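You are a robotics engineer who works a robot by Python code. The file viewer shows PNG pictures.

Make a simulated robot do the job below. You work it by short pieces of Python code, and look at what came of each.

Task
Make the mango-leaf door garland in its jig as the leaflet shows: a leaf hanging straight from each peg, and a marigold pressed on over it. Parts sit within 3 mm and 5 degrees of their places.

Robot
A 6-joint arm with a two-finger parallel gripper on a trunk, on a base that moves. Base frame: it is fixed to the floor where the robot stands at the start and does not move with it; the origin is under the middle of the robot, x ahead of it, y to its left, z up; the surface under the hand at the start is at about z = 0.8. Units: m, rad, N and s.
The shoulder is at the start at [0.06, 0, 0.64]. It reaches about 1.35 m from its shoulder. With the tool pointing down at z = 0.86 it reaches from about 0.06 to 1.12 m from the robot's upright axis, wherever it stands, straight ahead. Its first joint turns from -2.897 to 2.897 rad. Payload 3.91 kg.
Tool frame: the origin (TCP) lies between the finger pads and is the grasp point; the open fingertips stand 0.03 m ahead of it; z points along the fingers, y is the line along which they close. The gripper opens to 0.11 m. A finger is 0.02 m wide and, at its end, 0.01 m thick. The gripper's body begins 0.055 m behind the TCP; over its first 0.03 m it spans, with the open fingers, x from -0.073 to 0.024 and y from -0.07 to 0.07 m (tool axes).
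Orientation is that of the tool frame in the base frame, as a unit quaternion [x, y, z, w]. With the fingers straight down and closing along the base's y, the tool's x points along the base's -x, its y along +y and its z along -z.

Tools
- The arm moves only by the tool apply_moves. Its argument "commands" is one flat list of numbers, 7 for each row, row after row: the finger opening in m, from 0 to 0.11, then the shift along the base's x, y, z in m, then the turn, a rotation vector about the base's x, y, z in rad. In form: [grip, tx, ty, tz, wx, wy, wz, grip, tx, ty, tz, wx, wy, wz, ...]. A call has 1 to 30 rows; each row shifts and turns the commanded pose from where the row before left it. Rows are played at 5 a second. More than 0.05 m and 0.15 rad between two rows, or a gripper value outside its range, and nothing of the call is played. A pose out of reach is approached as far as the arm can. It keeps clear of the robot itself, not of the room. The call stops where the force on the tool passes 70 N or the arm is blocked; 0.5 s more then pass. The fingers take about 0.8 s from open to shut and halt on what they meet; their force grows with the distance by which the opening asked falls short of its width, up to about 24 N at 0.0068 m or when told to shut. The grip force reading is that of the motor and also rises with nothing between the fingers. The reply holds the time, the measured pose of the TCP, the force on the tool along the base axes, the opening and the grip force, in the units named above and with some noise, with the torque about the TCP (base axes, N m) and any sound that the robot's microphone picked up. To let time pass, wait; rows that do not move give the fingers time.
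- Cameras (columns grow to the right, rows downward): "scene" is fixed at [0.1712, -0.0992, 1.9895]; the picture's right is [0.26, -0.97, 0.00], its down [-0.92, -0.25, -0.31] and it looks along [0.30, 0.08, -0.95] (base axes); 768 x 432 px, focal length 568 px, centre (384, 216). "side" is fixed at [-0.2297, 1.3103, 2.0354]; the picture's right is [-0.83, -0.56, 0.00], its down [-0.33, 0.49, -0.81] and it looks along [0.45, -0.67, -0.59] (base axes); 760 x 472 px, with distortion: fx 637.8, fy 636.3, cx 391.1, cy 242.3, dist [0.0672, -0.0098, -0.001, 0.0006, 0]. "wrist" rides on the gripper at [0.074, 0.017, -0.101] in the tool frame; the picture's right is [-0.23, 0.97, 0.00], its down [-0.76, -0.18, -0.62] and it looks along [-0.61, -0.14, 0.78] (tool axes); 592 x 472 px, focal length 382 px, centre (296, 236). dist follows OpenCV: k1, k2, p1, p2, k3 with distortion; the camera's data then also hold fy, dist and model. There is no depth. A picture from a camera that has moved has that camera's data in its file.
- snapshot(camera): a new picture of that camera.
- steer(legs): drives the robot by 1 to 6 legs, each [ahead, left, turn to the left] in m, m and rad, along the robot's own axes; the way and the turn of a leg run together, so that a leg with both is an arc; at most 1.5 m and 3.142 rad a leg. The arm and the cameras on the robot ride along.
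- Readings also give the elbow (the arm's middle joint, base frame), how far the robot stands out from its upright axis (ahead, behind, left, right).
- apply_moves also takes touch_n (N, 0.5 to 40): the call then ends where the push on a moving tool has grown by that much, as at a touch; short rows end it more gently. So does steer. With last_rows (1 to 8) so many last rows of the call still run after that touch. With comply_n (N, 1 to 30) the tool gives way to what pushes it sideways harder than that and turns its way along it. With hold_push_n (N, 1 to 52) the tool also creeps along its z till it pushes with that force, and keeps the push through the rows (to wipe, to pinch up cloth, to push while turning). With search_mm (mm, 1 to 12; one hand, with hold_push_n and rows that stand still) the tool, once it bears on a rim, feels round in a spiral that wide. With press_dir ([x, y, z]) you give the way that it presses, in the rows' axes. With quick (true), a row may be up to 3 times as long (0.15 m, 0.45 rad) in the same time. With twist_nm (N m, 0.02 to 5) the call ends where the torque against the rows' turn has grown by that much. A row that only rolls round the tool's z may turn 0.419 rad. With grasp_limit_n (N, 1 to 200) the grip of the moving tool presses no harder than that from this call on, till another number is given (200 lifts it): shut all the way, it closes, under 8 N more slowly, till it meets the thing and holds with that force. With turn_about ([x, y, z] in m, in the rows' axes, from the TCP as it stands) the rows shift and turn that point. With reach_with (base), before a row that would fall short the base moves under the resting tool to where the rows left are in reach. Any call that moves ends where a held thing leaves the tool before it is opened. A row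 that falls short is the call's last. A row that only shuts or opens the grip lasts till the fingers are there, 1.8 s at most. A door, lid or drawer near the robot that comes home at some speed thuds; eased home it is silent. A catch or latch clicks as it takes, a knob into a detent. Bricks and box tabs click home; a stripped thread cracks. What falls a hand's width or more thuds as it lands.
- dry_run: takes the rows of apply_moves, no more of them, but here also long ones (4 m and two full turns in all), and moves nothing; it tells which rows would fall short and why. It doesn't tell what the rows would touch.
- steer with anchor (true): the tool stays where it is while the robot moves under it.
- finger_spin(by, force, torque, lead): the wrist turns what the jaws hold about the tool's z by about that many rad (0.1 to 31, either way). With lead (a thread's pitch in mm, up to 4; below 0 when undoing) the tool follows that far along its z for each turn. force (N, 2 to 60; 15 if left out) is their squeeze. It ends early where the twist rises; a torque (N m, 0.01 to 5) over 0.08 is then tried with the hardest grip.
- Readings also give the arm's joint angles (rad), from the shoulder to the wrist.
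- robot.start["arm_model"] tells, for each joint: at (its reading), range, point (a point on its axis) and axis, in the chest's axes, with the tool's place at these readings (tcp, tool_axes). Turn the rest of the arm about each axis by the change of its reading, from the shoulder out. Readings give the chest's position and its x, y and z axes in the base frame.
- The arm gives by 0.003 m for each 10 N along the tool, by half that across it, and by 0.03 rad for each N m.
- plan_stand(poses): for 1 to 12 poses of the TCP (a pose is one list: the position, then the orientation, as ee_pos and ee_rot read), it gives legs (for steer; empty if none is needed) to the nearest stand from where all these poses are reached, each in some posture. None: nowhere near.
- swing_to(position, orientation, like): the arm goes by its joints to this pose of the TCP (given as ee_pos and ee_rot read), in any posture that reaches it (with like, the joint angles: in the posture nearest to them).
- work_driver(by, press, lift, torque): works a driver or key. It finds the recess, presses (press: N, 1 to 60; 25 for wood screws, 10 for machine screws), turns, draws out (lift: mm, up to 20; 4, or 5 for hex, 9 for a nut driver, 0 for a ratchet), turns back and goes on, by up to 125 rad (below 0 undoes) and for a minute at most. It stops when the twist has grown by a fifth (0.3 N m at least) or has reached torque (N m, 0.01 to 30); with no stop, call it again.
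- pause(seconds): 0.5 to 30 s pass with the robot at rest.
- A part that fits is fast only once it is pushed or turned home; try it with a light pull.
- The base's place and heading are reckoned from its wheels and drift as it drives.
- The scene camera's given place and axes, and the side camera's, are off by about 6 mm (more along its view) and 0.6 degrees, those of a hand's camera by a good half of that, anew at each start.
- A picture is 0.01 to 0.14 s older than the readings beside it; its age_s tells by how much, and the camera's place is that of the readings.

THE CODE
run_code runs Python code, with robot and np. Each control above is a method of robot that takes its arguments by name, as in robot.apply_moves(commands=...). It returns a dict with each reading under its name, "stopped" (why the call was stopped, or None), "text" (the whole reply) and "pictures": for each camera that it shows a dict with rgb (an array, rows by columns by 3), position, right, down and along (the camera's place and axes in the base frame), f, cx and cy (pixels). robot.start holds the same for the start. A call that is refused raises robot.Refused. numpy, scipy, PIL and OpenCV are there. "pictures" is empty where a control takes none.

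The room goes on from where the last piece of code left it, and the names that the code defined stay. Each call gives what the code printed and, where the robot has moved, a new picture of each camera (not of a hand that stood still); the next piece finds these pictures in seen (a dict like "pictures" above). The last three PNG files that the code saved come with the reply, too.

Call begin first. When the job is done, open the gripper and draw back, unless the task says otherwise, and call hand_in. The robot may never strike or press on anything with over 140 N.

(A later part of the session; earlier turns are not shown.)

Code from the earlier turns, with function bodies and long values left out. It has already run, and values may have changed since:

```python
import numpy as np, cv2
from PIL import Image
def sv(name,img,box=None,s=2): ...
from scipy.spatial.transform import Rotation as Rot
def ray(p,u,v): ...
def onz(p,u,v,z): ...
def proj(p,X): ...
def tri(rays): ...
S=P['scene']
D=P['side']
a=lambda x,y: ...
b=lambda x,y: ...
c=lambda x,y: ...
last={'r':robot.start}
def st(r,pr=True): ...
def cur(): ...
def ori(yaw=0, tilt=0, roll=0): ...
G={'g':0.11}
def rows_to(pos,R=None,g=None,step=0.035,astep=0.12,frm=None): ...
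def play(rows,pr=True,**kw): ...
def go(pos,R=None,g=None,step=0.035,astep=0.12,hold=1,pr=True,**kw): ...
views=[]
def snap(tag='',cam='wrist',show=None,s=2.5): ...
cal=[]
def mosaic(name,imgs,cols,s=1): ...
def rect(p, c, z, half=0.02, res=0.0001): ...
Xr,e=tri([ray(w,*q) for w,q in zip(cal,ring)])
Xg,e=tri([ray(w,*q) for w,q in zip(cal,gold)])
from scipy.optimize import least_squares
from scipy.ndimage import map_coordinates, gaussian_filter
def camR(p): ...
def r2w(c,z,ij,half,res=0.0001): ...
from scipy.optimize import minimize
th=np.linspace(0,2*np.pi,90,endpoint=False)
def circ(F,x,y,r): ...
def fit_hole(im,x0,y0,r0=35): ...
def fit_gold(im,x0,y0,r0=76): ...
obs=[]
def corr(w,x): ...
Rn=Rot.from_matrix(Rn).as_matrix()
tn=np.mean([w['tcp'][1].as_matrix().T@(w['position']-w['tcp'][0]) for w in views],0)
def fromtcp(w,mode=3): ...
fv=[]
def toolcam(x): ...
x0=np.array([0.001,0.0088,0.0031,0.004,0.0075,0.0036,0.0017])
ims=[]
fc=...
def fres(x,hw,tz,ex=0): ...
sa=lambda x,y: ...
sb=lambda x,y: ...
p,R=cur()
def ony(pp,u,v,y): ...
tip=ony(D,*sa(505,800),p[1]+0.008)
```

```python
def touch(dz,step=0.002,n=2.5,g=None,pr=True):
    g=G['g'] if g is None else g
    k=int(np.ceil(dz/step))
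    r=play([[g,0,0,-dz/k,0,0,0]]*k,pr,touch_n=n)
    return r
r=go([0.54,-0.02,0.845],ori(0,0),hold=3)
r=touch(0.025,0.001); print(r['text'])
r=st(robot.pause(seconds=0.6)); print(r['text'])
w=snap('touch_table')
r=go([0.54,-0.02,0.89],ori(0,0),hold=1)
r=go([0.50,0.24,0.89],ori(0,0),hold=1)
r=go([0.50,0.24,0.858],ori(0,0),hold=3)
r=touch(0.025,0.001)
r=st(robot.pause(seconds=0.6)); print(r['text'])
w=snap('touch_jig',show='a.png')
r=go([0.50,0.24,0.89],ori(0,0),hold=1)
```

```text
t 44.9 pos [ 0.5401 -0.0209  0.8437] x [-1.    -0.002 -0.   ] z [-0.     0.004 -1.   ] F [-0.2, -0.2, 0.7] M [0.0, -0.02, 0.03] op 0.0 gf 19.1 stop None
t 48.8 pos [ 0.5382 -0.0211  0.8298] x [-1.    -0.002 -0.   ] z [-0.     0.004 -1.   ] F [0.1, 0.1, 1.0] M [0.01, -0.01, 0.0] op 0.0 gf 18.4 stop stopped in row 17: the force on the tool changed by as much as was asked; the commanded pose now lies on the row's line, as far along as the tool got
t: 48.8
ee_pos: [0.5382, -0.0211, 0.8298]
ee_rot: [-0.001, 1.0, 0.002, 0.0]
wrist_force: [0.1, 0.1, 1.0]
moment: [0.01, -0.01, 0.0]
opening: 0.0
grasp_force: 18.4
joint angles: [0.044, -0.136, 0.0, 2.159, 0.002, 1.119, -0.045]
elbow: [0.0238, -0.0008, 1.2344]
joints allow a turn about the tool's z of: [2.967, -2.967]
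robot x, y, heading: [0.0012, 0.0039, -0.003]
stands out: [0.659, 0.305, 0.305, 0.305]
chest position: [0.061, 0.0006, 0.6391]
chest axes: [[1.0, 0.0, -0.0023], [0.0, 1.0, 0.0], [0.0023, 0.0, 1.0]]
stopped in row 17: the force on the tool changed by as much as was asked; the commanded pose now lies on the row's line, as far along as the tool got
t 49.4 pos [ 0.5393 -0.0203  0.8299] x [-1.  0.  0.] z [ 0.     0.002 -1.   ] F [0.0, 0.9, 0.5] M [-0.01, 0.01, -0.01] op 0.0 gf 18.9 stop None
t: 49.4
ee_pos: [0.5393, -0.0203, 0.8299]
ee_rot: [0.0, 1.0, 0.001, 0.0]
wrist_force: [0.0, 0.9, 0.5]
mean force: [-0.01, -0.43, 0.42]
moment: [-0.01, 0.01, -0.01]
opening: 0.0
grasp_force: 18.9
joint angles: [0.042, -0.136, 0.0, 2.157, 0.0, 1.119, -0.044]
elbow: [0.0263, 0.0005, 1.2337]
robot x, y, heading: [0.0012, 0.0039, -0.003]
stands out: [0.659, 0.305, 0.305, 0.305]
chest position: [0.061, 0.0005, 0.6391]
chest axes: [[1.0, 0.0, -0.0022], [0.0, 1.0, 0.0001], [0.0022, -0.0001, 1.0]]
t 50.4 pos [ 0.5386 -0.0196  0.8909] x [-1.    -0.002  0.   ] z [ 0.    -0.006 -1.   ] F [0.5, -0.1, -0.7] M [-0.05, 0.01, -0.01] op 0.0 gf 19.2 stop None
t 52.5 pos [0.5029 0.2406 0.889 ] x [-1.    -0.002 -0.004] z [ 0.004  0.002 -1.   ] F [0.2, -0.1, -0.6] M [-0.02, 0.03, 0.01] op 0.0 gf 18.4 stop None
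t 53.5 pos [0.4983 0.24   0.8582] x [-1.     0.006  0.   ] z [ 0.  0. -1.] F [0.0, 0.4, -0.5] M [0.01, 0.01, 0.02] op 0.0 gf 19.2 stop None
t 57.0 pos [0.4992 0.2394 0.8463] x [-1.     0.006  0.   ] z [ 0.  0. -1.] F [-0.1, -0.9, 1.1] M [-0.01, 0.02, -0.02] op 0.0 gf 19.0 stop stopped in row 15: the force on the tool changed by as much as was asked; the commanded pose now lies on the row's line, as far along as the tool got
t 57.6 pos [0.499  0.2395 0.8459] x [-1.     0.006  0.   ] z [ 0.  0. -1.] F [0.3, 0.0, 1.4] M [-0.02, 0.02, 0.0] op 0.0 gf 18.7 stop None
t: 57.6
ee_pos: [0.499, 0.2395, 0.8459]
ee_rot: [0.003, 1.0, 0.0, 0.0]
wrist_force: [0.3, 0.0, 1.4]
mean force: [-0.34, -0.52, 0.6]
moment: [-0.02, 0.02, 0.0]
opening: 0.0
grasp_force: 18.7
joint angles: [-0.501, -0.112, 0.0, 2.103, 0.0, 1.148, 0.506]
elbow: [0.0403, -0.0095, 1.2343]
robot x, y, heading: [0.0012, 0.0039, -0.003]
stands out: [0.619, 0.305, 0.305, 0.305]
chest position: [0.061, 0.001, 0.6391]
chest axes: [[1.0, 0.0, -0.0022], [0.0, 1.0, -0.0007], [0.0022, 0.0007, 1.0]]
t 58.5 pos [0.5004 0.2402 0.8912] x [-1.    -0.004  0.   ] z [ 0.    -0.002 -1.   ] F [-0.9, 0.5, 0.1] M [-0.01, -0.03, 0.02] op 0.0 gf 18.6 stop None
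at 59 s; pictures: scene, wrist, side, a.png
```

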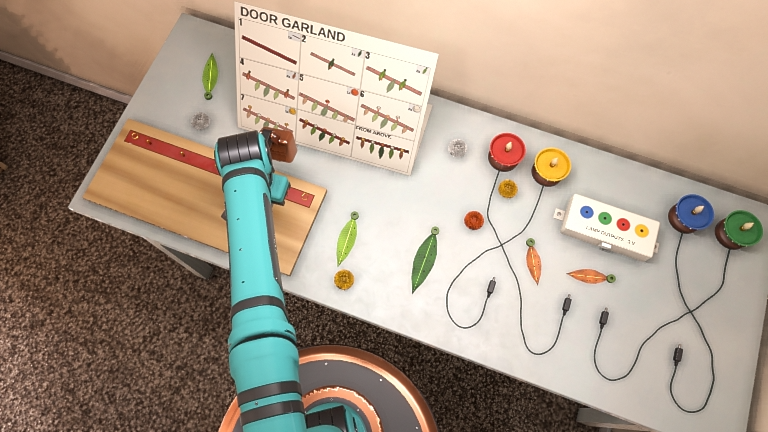

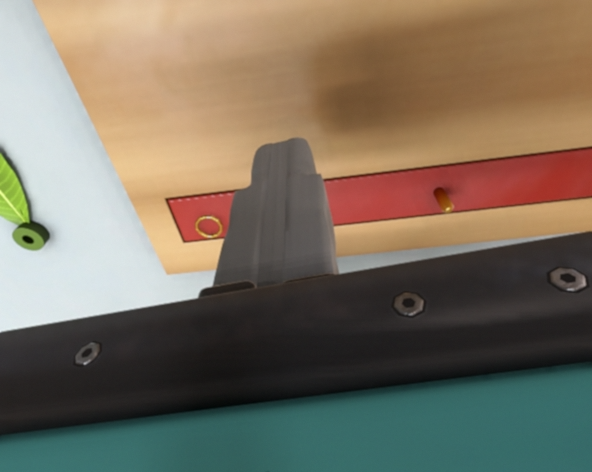

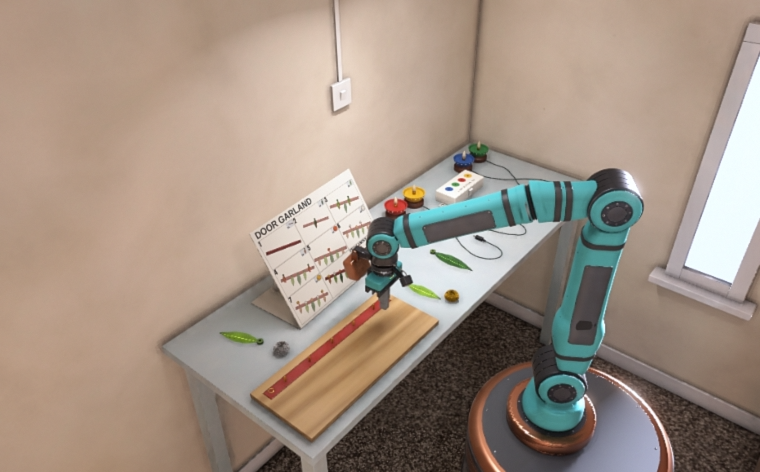

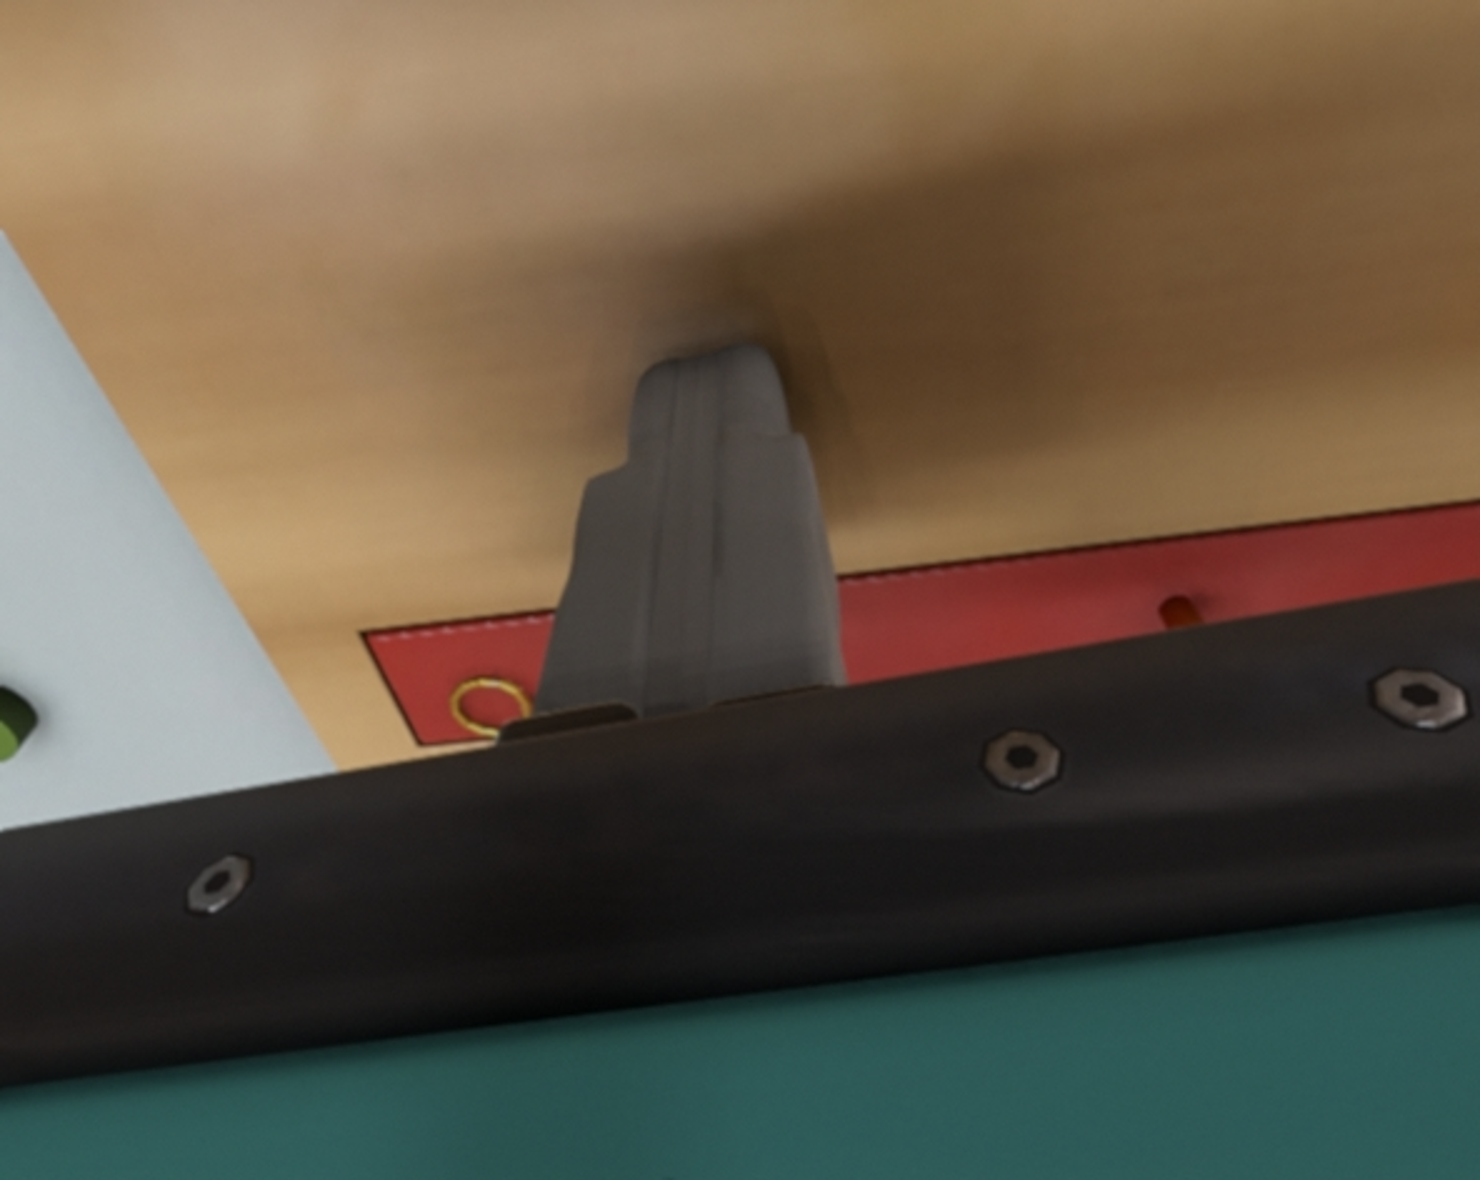

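```python
print([ (i,w['tag']) for i,w in enumerate(views)])
w=[w for w in views if w['tag']=='touch_table'][0]
sv('a.png',w['rgb'],None,2)
XC=np.array([0.0037,0.0056,0.0015,-0.0054,-0.0032,0.0052,-0.0005])
print(onz(corr(fv[-1],XC),210,106,0.815))
sv('b.png',seen['scene']['rgb'],(300,190,460,320),7)
print(onz(S,344,280,0.815),onz(S,382,254,0.815))
```

```text
[(0, 'leaflet2'), (1, 'jig1'), (2, 'jig2'), (3, 'cal'), (4, 'cal'), (5, 'cal'), (6, 'cal'), (7, 'cal'), (8, 'cal'), (9, 'cal'), (10, 'cal'), (11, 'cal'), (12, 'cal'), (13, 'fing'), (14, 'fing'), (15, 'fing'), (16, 'fing'), (17, 'touch_table'), (18, 'touch_jig')]
[ 0.467  -0.0167  0.815 ]
[0.3878 0.0467 0.815 ] [ 0.463  -0.0156  0.815 ]
at 59 s; pictures: a.png, b.png
```

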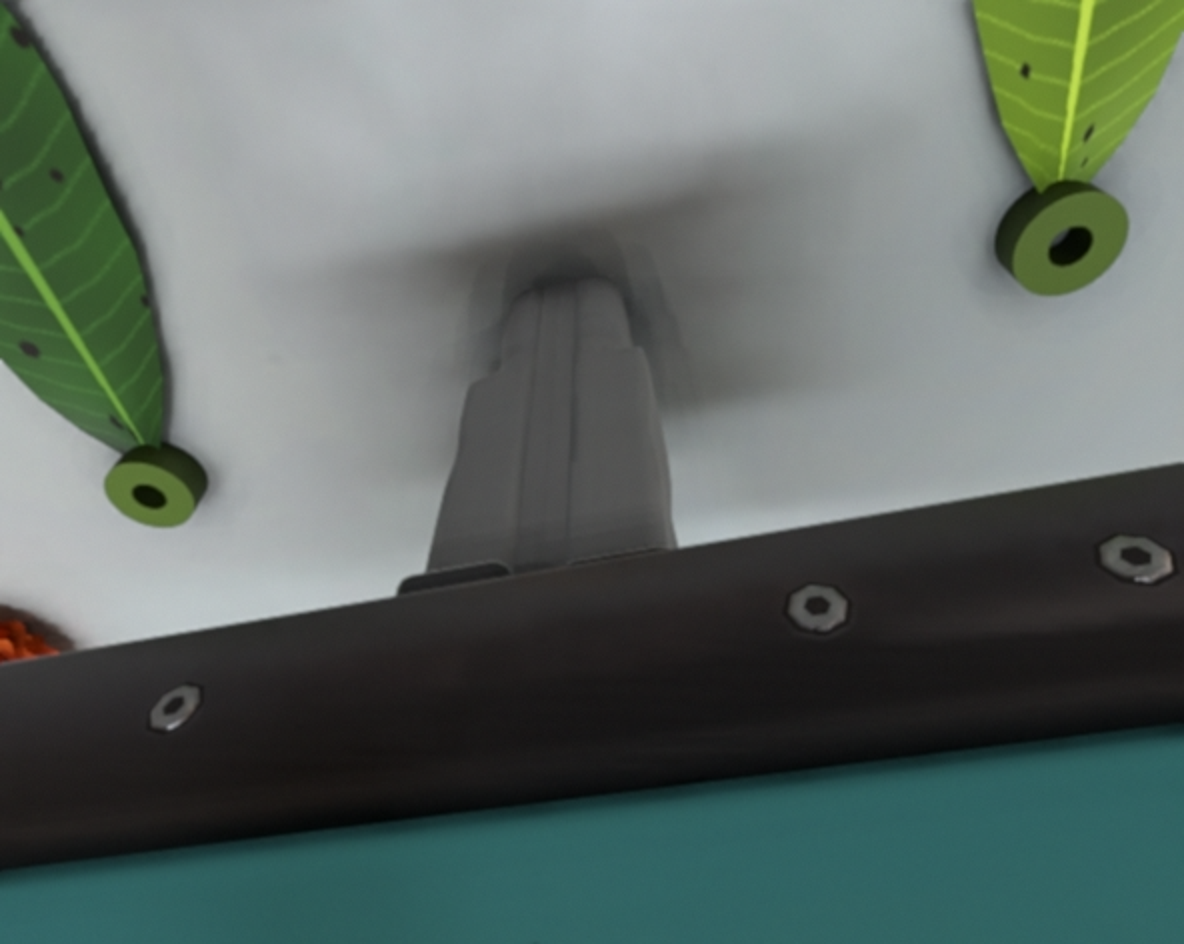

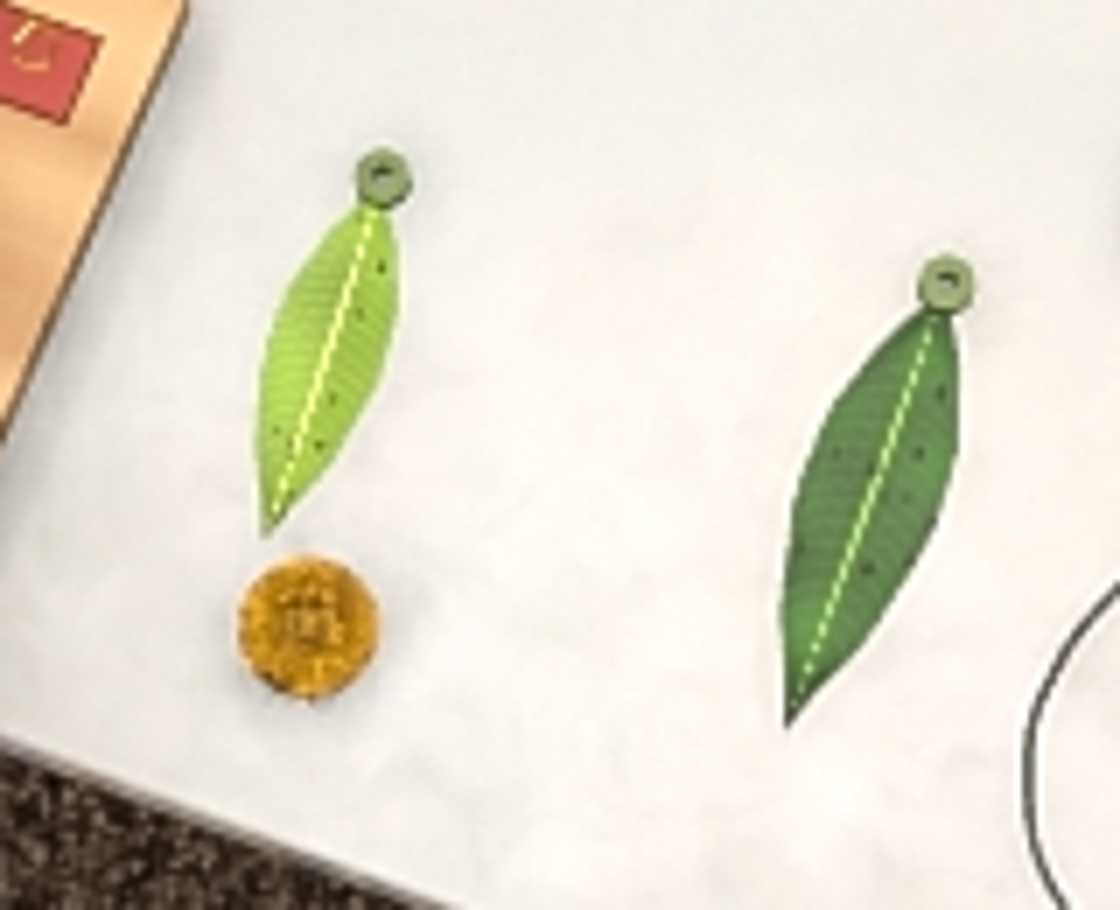

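```python
CM={'p':cur()[0].copy(),'R':cur()[1]}
def play(rows,pr=True,**kw):
    r=None
    for i in range(0,len(rows),30):
        ch=rows[i:i+30]
        p0,Rr=CM['p'].copy(),CM['R']
        r=robot.apply_moves(commands=[float(x) for row in ch for x in row],**kw)
        G['g']=ch[-1][0]
        for row in ch:
            CM['p']=CM['p']+np.array(row[1:4]); CM['R']=Rot.from_rotvec(row[4:7])*CM['R']
        st(r,pr and (i+30>=len(rows) or r['stopped']))
        if r['stopped']:
            d=CM['p']-p0; L=np.linalg.norm(d)
            if L>1e-6:
                u=d/L; CM['p']=p0+u*np.clip((np.array(r['ee_pos'])-p0)@u,0,L)
            if not pr: print('STOP',r['stopped'])
            break
        ex=[l for l in r['text'].split('\n') if any(k in l.lower() for k in('sound','click','thud','heard','left the','short'))]
        if ex: print(ex)
    return r
def go(pos,R=None,g=None,step=0.035,astep=0.14,hold=1,pr=True,**kw):
    rows=rows_to(pos,R,g,step,astep,frm=(CM['p'],CM['R']))
    rows+= [[rows[-1][0],0,0,0,0,0,0]]*hold
    return play(rows,pr,**kw)
def cam(w): return corr(fromtcp(w,1),XC)
PEG0=np.array([[0.580,0.563],[0.573,0.478],[0.565,0.394],[0.558,0.309],[0.550,0.224]])
pv=[]
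go([0.53,0.224,0.89],ori(0),g=0.11)
for k in [4,3,2,1,0]:
    for dx,dy in [(-0.035,0),(0.015,0.0)]:
        r=go([PEG0[k,0]+dx,PEG0[k,1]+dy,0.885],ori(0),hold=5,step=0.03)
        w=snap('peg%d'%k); w['k']=k; pv.append(w); print('   err',cur()[0]-CM['p'])
def crop(w,X,h=30,s=6):
    u=proj(cam(w),X); x,y=int(round(u[0]))-h,int(round(u[1]))-h
    im=np.array(Image.fromarray(w['rgb']).crop((x,y,x+2*h,y+2*h)).resize((2*h*s,2*h*s),Image.BICUBIC))
    return im,(x,y)
cs=[crop(w,[*PEG0[w['k']],0.828],28,6) for w in pv]
mosaic('a.png',[c[0] for c in cs],5)
```

```text
t 59.5 pos [0.53   0.2262 0.8911] x [-1.     0.004  0.008] z [-0.008  0.    -1.   ] F [0.4, 0.1, 0.3] M [0.06, 0.0, -0.01] op 0.1096 gf 0.2 stop None
t 60.7 pos [0.5148 0.2255 0.8841] x [-1.     0.004  0.008] z [-0.008  0.    -1.   ] F [-0.2, -0.7, 0.0] M [0.02, 0.0, 0.02] op 0.1096 gf 0.0 stop None
   err [-0.0002  0.0015 -0.0009]
t 62.2 pos [0.5653 0.2254 0.8826] x [-1.     0.004  0.008] z [-0.008  0.    -1.   ] F [0.4, 0.0, -0.4] M [-0.01, -0.02, 0.01] op 0.1096 gf 0.1 stop None
   err [ 0.0003  0.0014 -0.0024]
t 64.1 pos [0.5236 0.3085 0.885 ] x [-1.     0.004  0.008] z [-0.008 -0.002 -1.   ] F [0.0, 0.2, -0.8] M [0.02, 0.01, -0.03] op 0.1096 gf 0.0 stop None
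   err [ 0.0006 -0.0005  0.    ]
t 65.6 pos [0.5739 0.3089 0.8848] x [-1.     0.004  0.008] z [-0.008 -0.002 -1.   ] F [1.0, 0.4, 0.0] M [0.0, 0.0, 0.02] op 0.1096 gf 0.1 stop None
   err [ 0.0009 -0.0001 -0.0002]
t 67.7 pos [0.5291 0.3937 0.8849] x [-1.     0.004  0.008] z [-0.008  0.    -1.   ] F [0.4, 0.1, -0.5] M [0.03, -0.03, 0.02] op 0.1096 gf 0.0 stop None
   err [-0.0009 -0.0003 -0.0001]
t 69.1 pos [0.5799 0.394  0.8855] x [-1.     0.004  0.008] z [-0.008 -0.002 -1.   ] F [0.3, -0.1, -0.7] M [0.0, -0.01, -0.03] op 0.1096 gf 0.0 stop None
   err [-0.0001  0.      0.0005]
t 71.6 pos [0.537  0.4781 0.8857] x [-1.     0.004  0.008] z [-0.008 -0.002 -1.   ] F [-0.3, 0.6, -0.1] M [0.02, -0.01, -0.02] op 0.1096 gf 0.0 stop None
   err [-0.001   0.0001  0.0007]
t 73.1 pos [0.5901 0.4785 0.8851] x [-1.     0.004  0.008] z [-0.008 -0.002 -1.   ] F [0.0, -1.3, -0.1] M [-0.02, -0.01, 0.03] op 0.1096 gf 0.0 stop None
   err [0.0021 0.0005 0.0001]
t 75.0 pos [0.546  0.5628 0.884 ] x [-1.     0.004  0.008] z [-0.008 -0.002 -1.   ] F [-0.1, -0.5, 0.3] M [-0.02, -0.05, -0.01] op 0.1096 gf 0.1 stop None
   err [ 0.001  -0.0002 -0.001 ]
t 76.5 pos [0.5956 0.5618 0.8844] x [-1.     0.004  0.008] z [-0.008  0.    -1.   ] F [-0.5, -0.8, 0.8] M [0.01, -0.01, 0.0] op 0.1096 gf 0.1 stop None
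   err [ 0.0006 -0.0012 -0.0006]
at 77 s; pictures: scene, wrist, side, a.png
```

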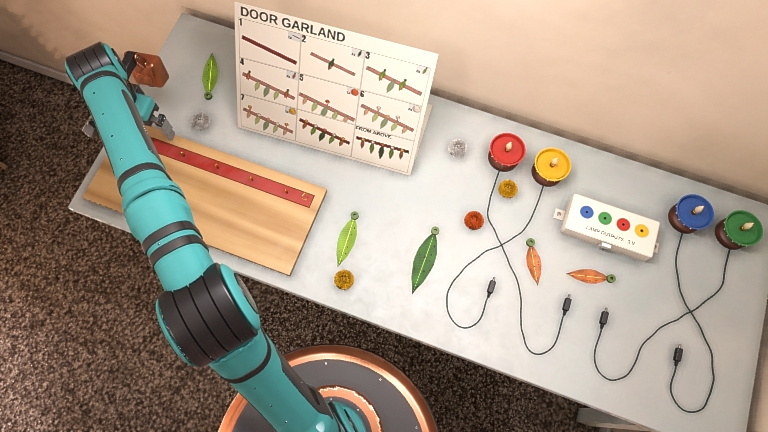

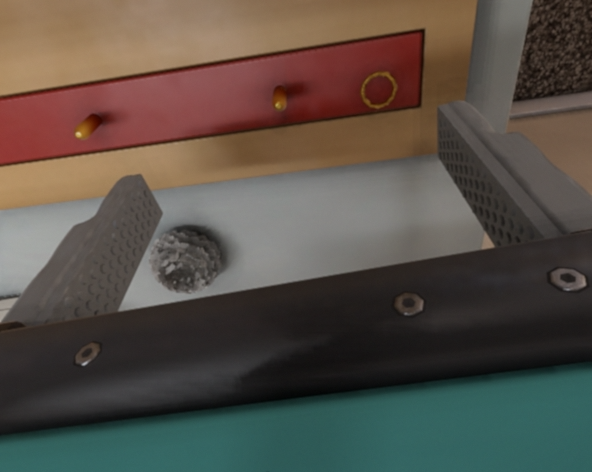

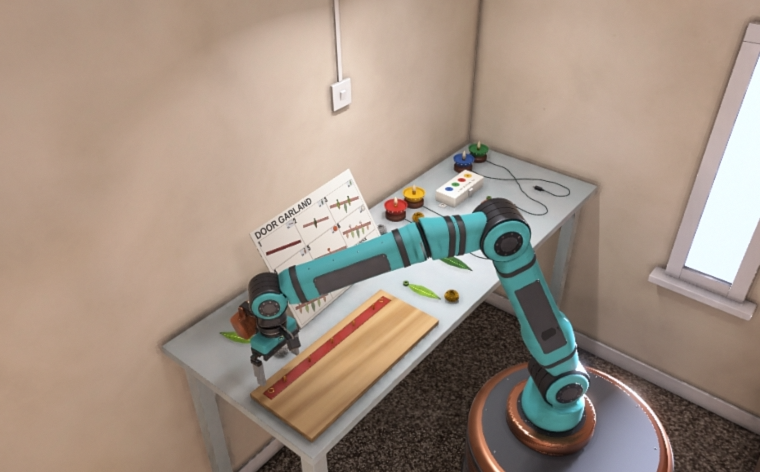

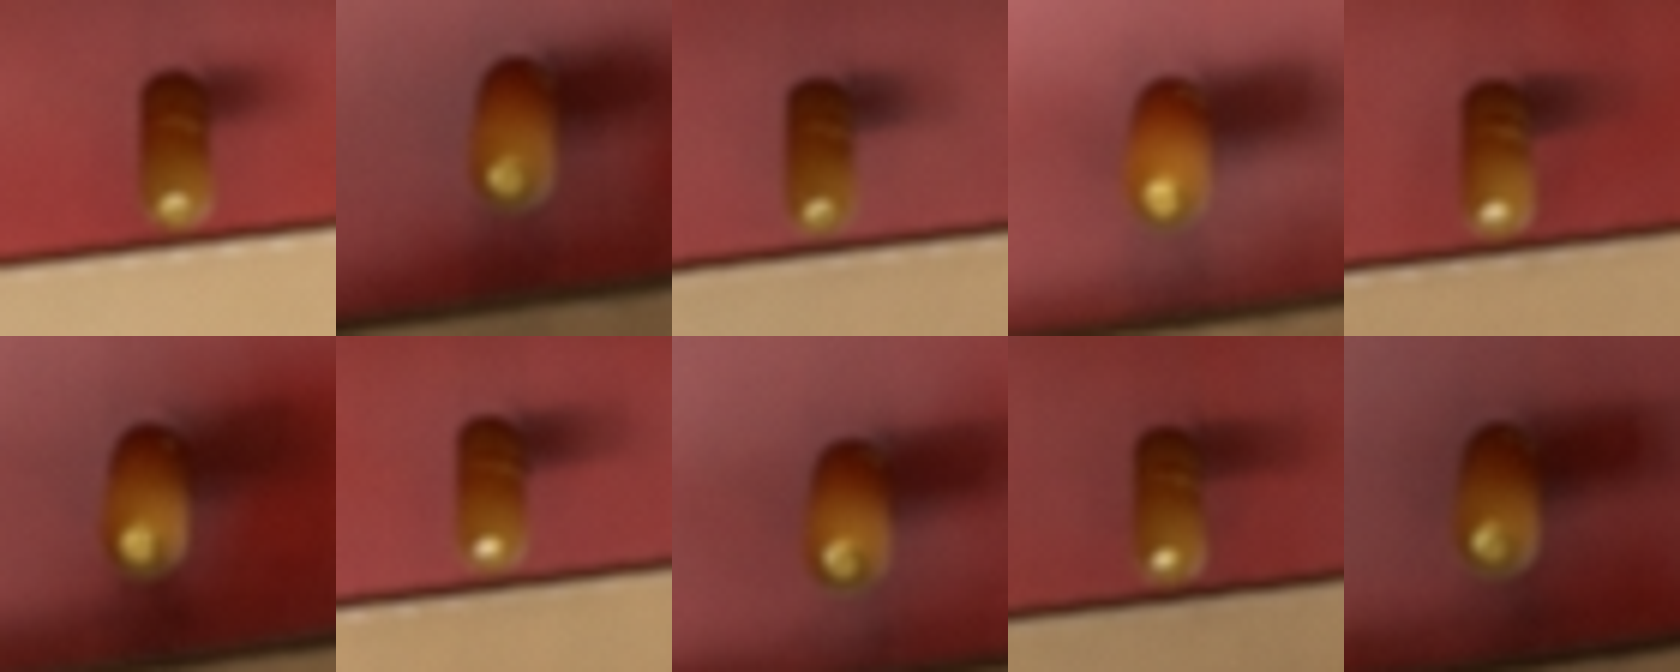

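```python
CM['R']=cur()[1]
def projs(p,X):
    X=np.asarray(X,float)-p['position']; d=X@p['along']
    return np.stack([p['cx']+p['f']*(X@p['right'])/d,p['cy']+p['f']*(X@p['down'])/d],-1)
def peg_outline(c,x,y,zt,r,zb=0.8195):
    T=np.array([x,y,zt]); v=T-c['position']; v/=np.linalg.norm(v)
    s=np.cross(v,[0,0,1.]); s/=np.linalg.norm(s); up=np.cross(s,v)
    if up[2]<0: up=-up
    a=np.linspace(0,np.pi,21)[:,None]
    top=T+r*(np.cos(a)*s+np.sin(a)*up)
    zs=np.linspace(zb+0.002,zt,12)
    side=np.array([[x,y,z]+sg*r*s for z in zs for sg in(-1,1)])
    n=-v*[1,1,0]; n/=np.linalg.norm(n)
    base=np.array([x,y,zb])+r*(np.cos(a)*s+np.sin(a)*n)
    return np.r_[top,side,base]
def samp(F,uv): return map_coordinates(F,[uv[:,1]-.5,uv[:,0]-.5],order=3,mode='nearest',prefilter=False)
def blue_ch(w):
    im=w['rgb'].astype(float)
    return gaussian_filter((im[...,1]-im[...,2])/(im[...,1]+im[...,2]+20),0.4)
def fit_peg(ws,x,y,zt=None,r=None,zt0=0.835,r0=0.0026,srch=0.004):
    Fs=[blue_ch(w) for w in ws]; cs=[cam(w) for w in ws]
    def f(q):
        q=list(q*1e-3)
        z_=zt if zt else q[2]; r_=r if r else q[-1]
        s=0
        for F,c in zip(Fs,cs):
            s+=np.mean(samp(F,projs(c,peg_outline(c,q[0],q[1],z_,r_-0.0005)))-samp(F,projs(c,peg_outline(c,q[0],q[1],z_,r_+0.0005))))
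        return -s
    ex=([] if zt else [zt0*1e3])+([] if r else [r0*1e3])
    best=min(((f(np.array([x*1e3+a,y*1e3+b]+ex)),a,b) for a in np.arange(-srch*1e3,srch*1e3+.1,1) for b in np.arange(-srch*1e3,srch*1e3+.1,1)))
    q0=np.array([x*1e3+best[1],y*1e3+best[2]]+ex)
    s=minimize(f,q0,method='Nelder-Mead',options={'initial_simplex':np.r_[[q0],q0+0.5*np.eye(len(q0))],'xatol':0.01,'fatol':1e-5})
    return s.x*1e-3,-s.fun/len(ws)
fits=[]
for w in pv:
    q,sc=fit_peg([w],*PEG0[w['k']]); fits.append(q); print(w['k'],q,sc)
ims=[]
for w,q in zip(pv,fits):
    im,o=crop(w,[*PEG0[w['k']],0.828],28,6); c=cam(w)
    for u in (projs(c,peg_outline(c,*q))-o)*6: cv2.circle(im,(int(u[0]),int(u[1])),1,(0,255,255),-1)
    ims.append(im)
mosaic('a.png',ims,5)
```

```text
4 [0.5491 0.2247 0.8331 0.0026] 0.22226433418111075
4 [0.5483 0.225  0.8332 0.0024] 0.24344375533196053
3 [0.5572 0.3075 0.8335 0.0025] 0.23196427360214147
3 [0.5576 0.3087 0.8327 0.0026] 0.24545833369528683
2 [0.5645 0.3927 0.8333 0.0026] 0.19973110788393816
2 [0.5651 0.3924 0.8328 0.0026] 0.24053587911202645
1 [0.5723 0.4769 0.8332 0.0025] 0.2169318663801112
1 [0.5743 0.478  0.8328 0.0026] 0.24609997582317744
0 [0.5807 0.5621 0.8331 0.0025] 0.20924219872935818
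0 [0.5801 0.5617 0.833  0.0026] 0.24022167161458777
at 77 s; pictures: a.png
```

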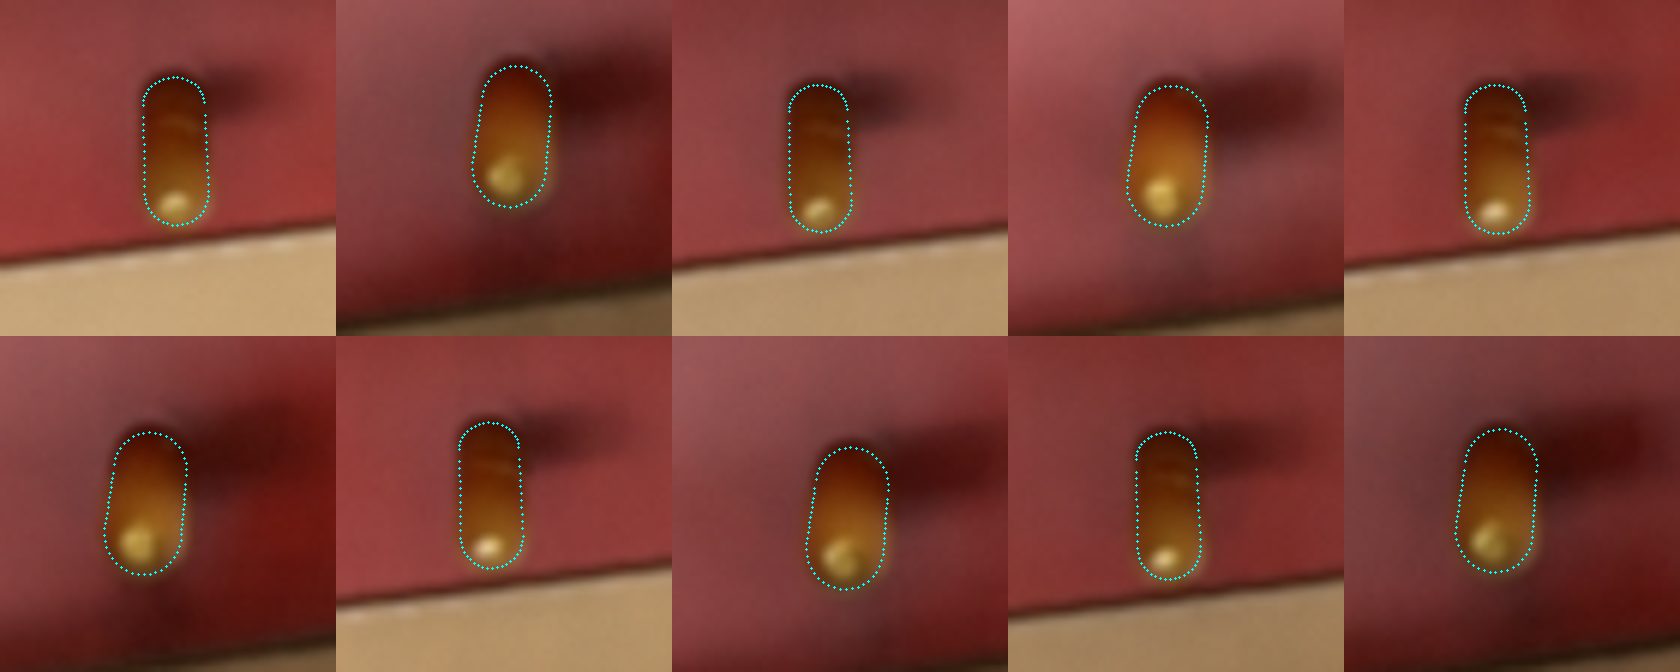

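```python
cmds=[np.array([PEG0[k,0]+dx,PEG0[k,1]+dy,0.885]) for k in [4,3,2,1,0] for dx,dy in [(-0.035,0),(0.015,0.0)]]
uvs=[proj(cam(w),q[:3]) for w,q in zip(pv,fits)]
ks=np.array([w['k'] for w in pv])
def test(cams,name):
    def res(v):
        return np.concatenate([onz(c,*uv,v[4])[:2]-(v[:2]+v[2:4]*(k-2)) for c,uv,k in zip(cams,uvs,ks)])*1e3
    s=least_squares(res,[0.565,0.393,-0.008,-0.085,0.833],x_scale=0.001)
    print(name,s.x,np.hypot(*s.x[2:4]),np.degrees(np.arctan2(s.x[2],s.x[3])),np.sqrt(np.mean(s.fun**2)));print(np.round(s.fun.reshape(-1,2).T,2))
    return s.x
test([cam(w) for w in pv],'ee')
test([corr(w,XC) for w in pv],'pic')
cs=[]
for w,cm in zip(pv,cmds):
    o=dict(w);o['tcp']=(cm,w['tcp'][1]);cs.append(cam(o))
test(cs,'cmd')
for w,cm in zip(pv,cmds):
    Rm=camR(w)@Rn.T
    print((w['tcp'][0]-cm)*1e3,(w['position']-Rm@tn-cm)*1e3)
```

```text
ee [ 0.5652  0.3929 -0.0079 -0.0843  0.8325] 0.0847167115221464 -174.63457430651943 0.5865569307837878
[[ 0.05 -0.8   0.49  0.34 -0.19  0.02 -0.41  1.25  0.05 -0.8 ]
 [ 0.46  0.7  -1.19  0.16 -0.34 -0.53 -0.47  0.7   0.46  0.06]]
pic [ 0.5636  0.3928 -0.0078 -0.0847  0.8339] 0.08501794924154775 -174.73779074863208 0.47971623922391915
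[[ 0.27 -0.4   0.71 -0.34 -0.68  0.16  0.34  0.11 -0.62  0.45]
 [ 0.97 -0.8   0.54 -0.49 -0.04 -0.21  0.17 -0.5   0.31  0.05]]
cmd [ 0.5637  0.3931 -0.0077 -0.0847  0.8352] 0.08509371030226262 -174.80188594304363 0.35780190596079775
[[ 0.14 -0.14 -0.58 -0.1   0.49  0.54  0.06 -0.07 -0.15 -0.19]
 [-0.19 -0.05 -0.12  0.79  0.12 -0.27 -0.7  -0.02 -0.1   0.55]]
[-0.2  1.5 -0.9] [-0.262   1.0598 -1.2847]
[ 0.3  1.4 -2.4] [-0.876  -0.7515 -0.5327]
[ 0.6 -0.5  0. ] [ 0.2746  0.6085 -0.1966]
[ 0.9 -0.1 -0.2] [-0.7251 -1.3917 -0.6849]
[-0.9 -0.3 -0.1] [-2.4768 -0.2182  0.3547]
[-0.1  0.   0.5] [-1.2118  0.0478  0.6155]
[-1.   0.1  0.7] [-0.9776  0.7449  0.4306]
[2.1 0.5 0.1] [-0.155  -0.7464 -0.6049]
[ 1.  -0.2 -1. ] [-0.2294 -0.0937 -1.7169]
[ 0.6 -1.2 -0.6] [ 0.1574 -0.761   0.1068]
at 77 s; pictures: none, as the robot has not moved
```

```python
def cam(w):
    o=dict(w)
    if 'cmd' in w:
        Rm=camR(w)@Rn.T
        pp=0.5*w['cmd'][0]+0.25*w['tcp'][0]+0.25*(w['position']-Rm@tn+Rm@np.array([-0.0005,0,0])) if False else w['cmd'][0]
        o['tcp']=(pp,w['tcp'][1])
    return corr(fromtcp(o,1),XC)
def snap(tag='',camn='wrist',show=None,s=2.5):
    w=dict(robot.snapshot(camera=camn)['pictures'][camn]); w['tag']=tag; w['tcp']=cur(); w['op']=last['r']['opening']; w['cmd']=(CM['p'].copy(),CM['R'])
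    views.append(w)
    if show: sv(show,w['rgb'],None,s)
    return w
ZT=0.8035; ZR=ZT+0.006; ZB=0.8195; TIP=0.0265
def ring3(x,y,z,r,a=th): return np.stack([x+r*np.cos(a),y+r*np.sin(a),z+0*a],-1)
def green_ch(w):
    im=w['rgb'].astype(float); return gaussian_filter(im[...,1]-im[...,2],0.4)
def fit_ring(c,x,y,z,F,srch=0.008,ro=0.009,wo=0.7,free_z=False):
    def f(q):
        x_,y_=q[0]*1e-3,q[1]*1e-3; z_=q[2]*1e-3 if free_z else z
        S_=lambda r:samp(F,projs(c,ring3(x_,y_,z_,r)))
        return -(np.mean(S_(0.0032+0.0006)-S_(0.0032-0.0006))+wo*np.mean(np.clip(S_(ro-0.0006)-S_(ro+0.0006),0,None)))
    ex=[z*1e3] if free_z else []
    g=np.arange(-srch*1e3,srch*1e3+.1,0.8)
    best=min(((f(np.array([x*1e3+a,y*1e3+b]+ex)),a,b) for a in g for b in g))
    q0=np.array([x*1e3+best[1],y*1e3+best[2]]+ex)
    s=minimize(f,q0,method='Nelder-Mead',options={'initial_simplex':np.r_[[q0],q0+0.5*np.eye(len(q0))],'xatol':0.01,'fatol':1e-4})
    return (s.x*1e-3 if free_z else np.r_[s.x*1e-3,z]),-s.fun
def blade_dir(c,X,zb,a0,rs=np.arange(0.02,0.075,0.004),wide=25,verbose=False):
    im=c['rgb'].astype(float); mx=im.max(-1); F=gaussian_filter((mx-im.min(-1))/(mx+10),0.5)
    return F
def draw(im,c,pts,s,o=(0,0),col=(255,0,255),r=1):
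    for u in (projs(c,pts)-o)*s: cv2.circle(im,(int(u[0]),int(u[1])),r,col,-1)
def big(w,s=2.5,h=330): return cv2.resize(w['rgb'][:h],None,fx=s,fy=s,interpolation=cv2.INTER_CUBIC)
def save(n,im): Image.fromarray(im).save(n)
go([0.55,0.50,0.92],ori(0))
go([0.50,-0.10,0.92],ori(-5),step=0.045)
r=go([0.49,-0.105,0.90],ori(-5),hold=5)
w=snap('dg'); c=cam(w)
X,sc=fit_ring(c,0.55,-0.112,ZR,green_ch(w),0.012); print(X,sc)
im=big(w); draw(im,c,ring3(*X,0.009),2.5); draw(im,c,ring3(*X,0.0032),2.5); save('a.png',im)
save('b.png',rect(c,[0.475,-0.105],ZT+0.001,0.095,0.0002))
```

```text
t 77.8 pos [0.5508 0.4991 0.9184] x [-1.     0.002 -0.002] z [ 0.002  0.002 -1.   ] F [0.2, 1.1, 0.0] M [0.02, -0.02, 0.02] op 0.1096 gf 0.0 stop None
t 81.8 pos [ 0.4991 -0.1022  0.919 ] x [-0.9963  0.0859 -0.004 ] z [ 0.004  -0.0002 -1.    ] F [-0.5, -0.5, -0.4] M [-0.04, 0.02, -0.01] op 0.1096 gf 0.0 stop None
t 83.0 pos [ 0.4894 -0.1063  0.8996] x [-0.9963  0.0859 -0.004 ] z [ 0.004  -0.0002 -1.    ] F [-0.3, -0.8, -0.2] M [-0.02, 0.01, -0.01] op 0.1096 gf 0.1 stop None
[ 0.5542 -0.1145  0.8095] 42.1436435086632
at 83 s; pictures: scene, wrist, side, a.png, b.png
```

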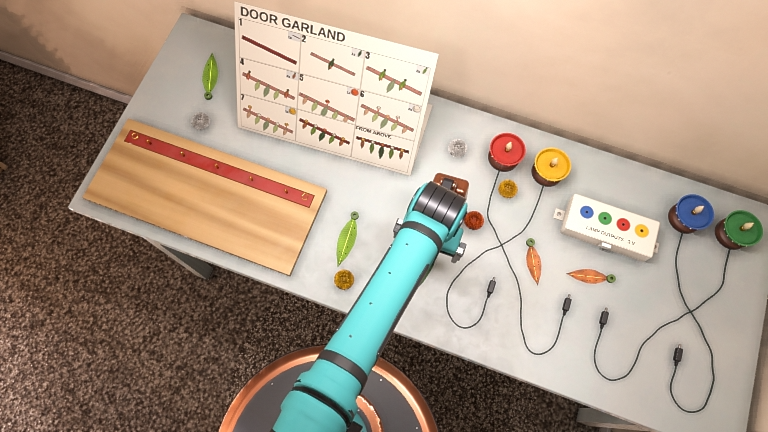

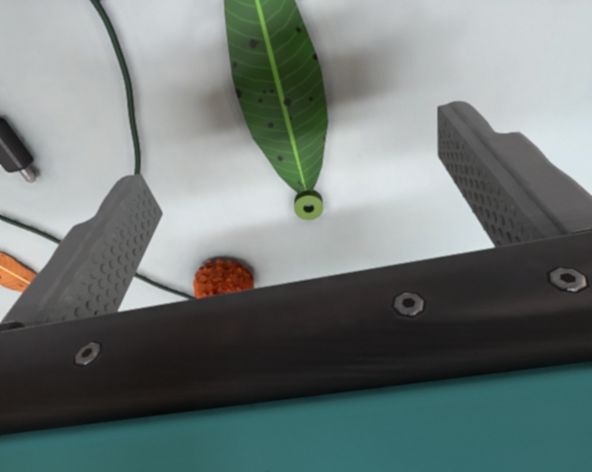

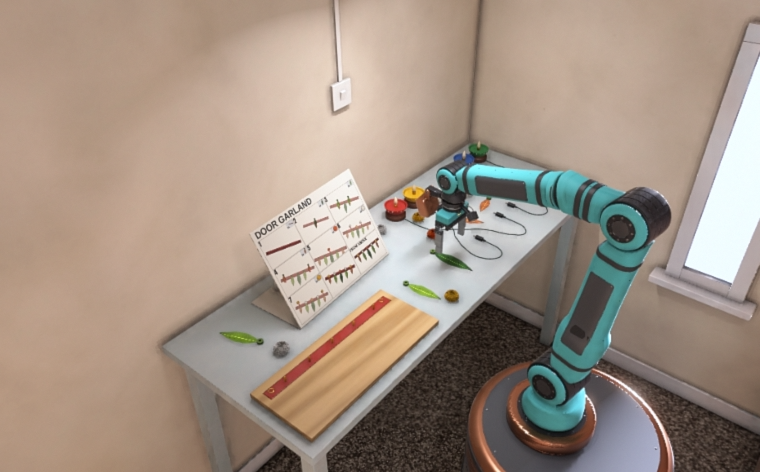

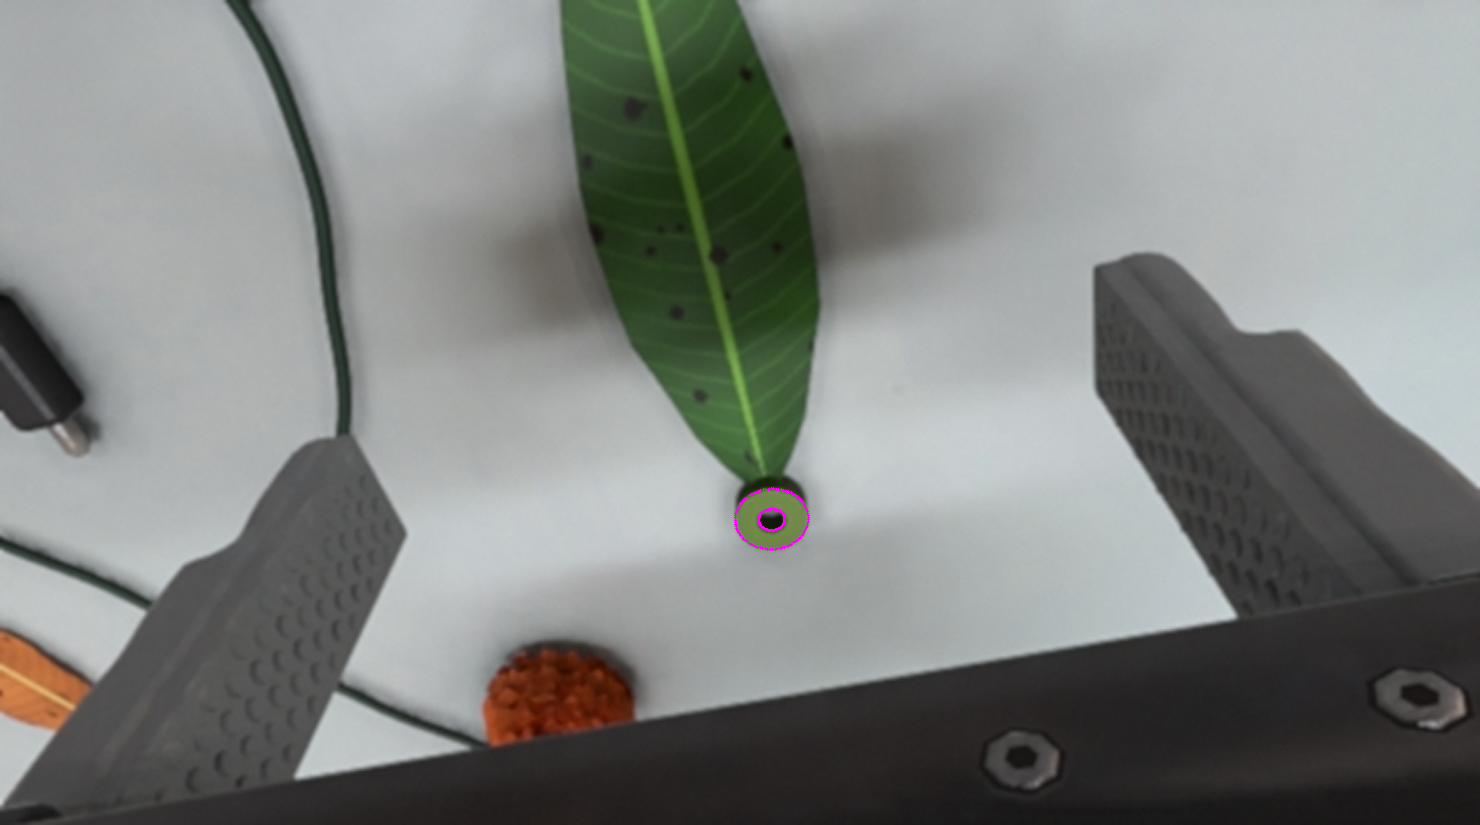

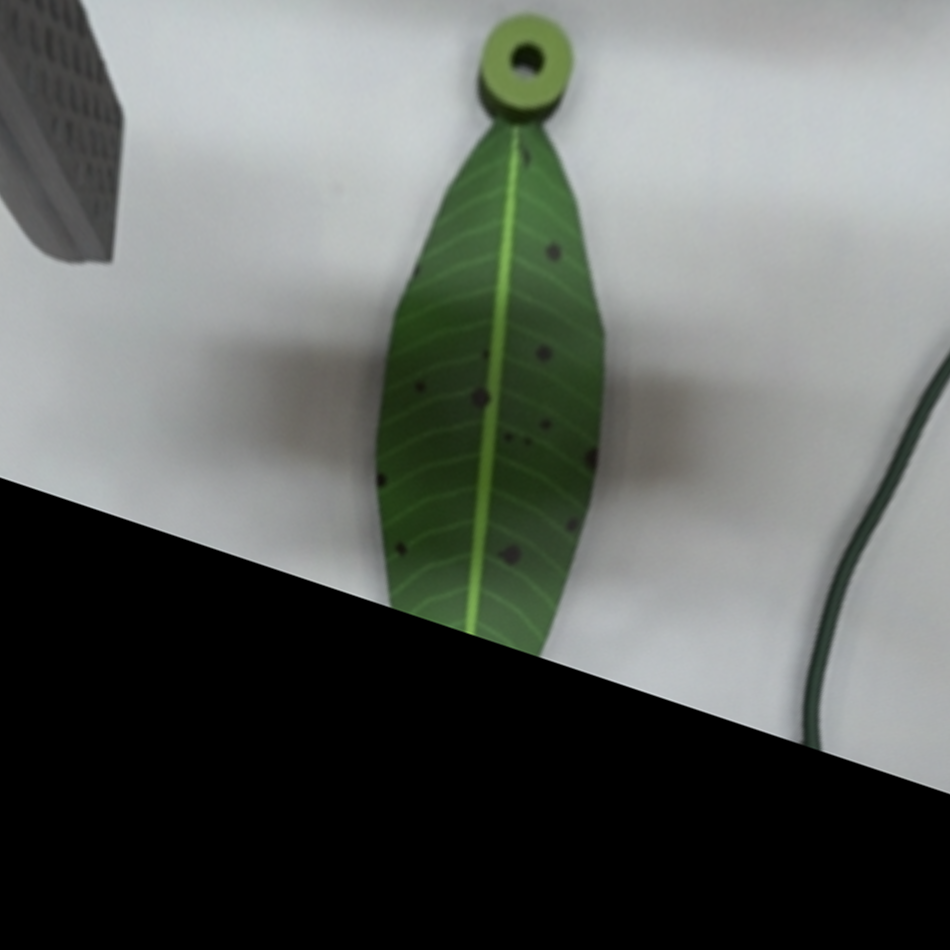

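```python
def midrib(c,X,zb,a0,r0=0.014,r1=0.055,rng=12):
    im=c['rgb'].astype(float); F=gaussian_filter(im[...,0]*0.3+im[...,1]*0.7,0.5)
    rs=np.arange(r0,r1,0.001)
    def line(a,o):
        a=np.radians(a); d=np.array([np.cos(a),np.sin(a),0]); n=np.array([-d[1],d[0],0])
        return np.array([X[0],X[1],zb])+rs[:,None]*d+o*n
    def f(q):
        u=projs(c,line(q[0],q[1]*1e-3)); ok=(u[:,1]>3)&(u[:,0]>3)&(u[:,0]<589)
        if ok.sum()<8: return 0
        v=samp(F,u)-np.maximum(samp(F,projs(c,line(q[0],q[1]*1e-3+0.002))),samp(F,projs(c,line(q[0],q[1]*1e-3-0.002))))
        return -np.mean(v[ok])
    best=min((f([a,o]),a,o) for a in np.arange(a0-rng,a0+rng+.1,1) for o in np.arange(-1.5,1.6,0.5))
    s=minimize(f,best[1:],method='Nelder-Mead',options={'initial_simplex':np.array(best[1:])+np.array([[0,0],[0.5,0],[0,0.3]])})
    return s.x[0],s.x[1],-s.fun,line(s.x[0],s.x[1]*1e-3)
print(midrib(c,X,ZT+0.0015,175,r1=0.1)[:3])
def look_leaf(X,a0,show='a.png',srch=0.005,z=None):
    w=snap('leaf'); c=cam(w); z=ZR if z is None else z
    X,sc=fit_ring(c,X[0],X[1],z,green_ch(w),srch)
    a,o,s2,L=midrib(c,X,z-0.0045,a0)
    print('ring',X,round(sc,1),'dir',round(a,2),'off',round(o,2),round(s2,1))
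    im=big(w); draw(im,c,ring3(*X,0.009),2.5); draw(im,c,ring3(*X,0.0032),2.5); draw(im,c,L,2.5); save(show,im)
    return X,a,w
go([X[0],X[1],0.875],ori(-5.1),g=0.04)
r=go([X[0],X[1],0.85],ori(-5.1),g=0.04,step=0.01,hold=4)
X,a_,w=look_leaf(X,175)
```

```text
(np.float64(174.7151770652343), np.float64(-0.135740385888586), np.float64(44.70711362077109))
t 84.0 pos [ 0.5535 -0.1164  0.8747] x [-0.9963  0.0859 -0.0078] z [ 0.0082  0.0037 -1.    ] F [-0.2, -0.3, 0.2] M [0.0, 0.02, 0.01] op 0.0393 gf 0.0 stop None
t 85.4 pos [ 0.5543 -0.1159  0.8509] x [-0.9963  0.0859 -0.0098] z [ 0.0102  0.0036 -0.9999] F [-0.2, 0.3, 0.5] M [0.0, -0.05, 0.02] op 0.0393 gf 0.1 stop None
ring [ 0.5525 -0.1142  0.8095] 24.1 dir 174.83 off -0.31 47.2
at 85 s; pictures: scene, wrist, side, a.png
```

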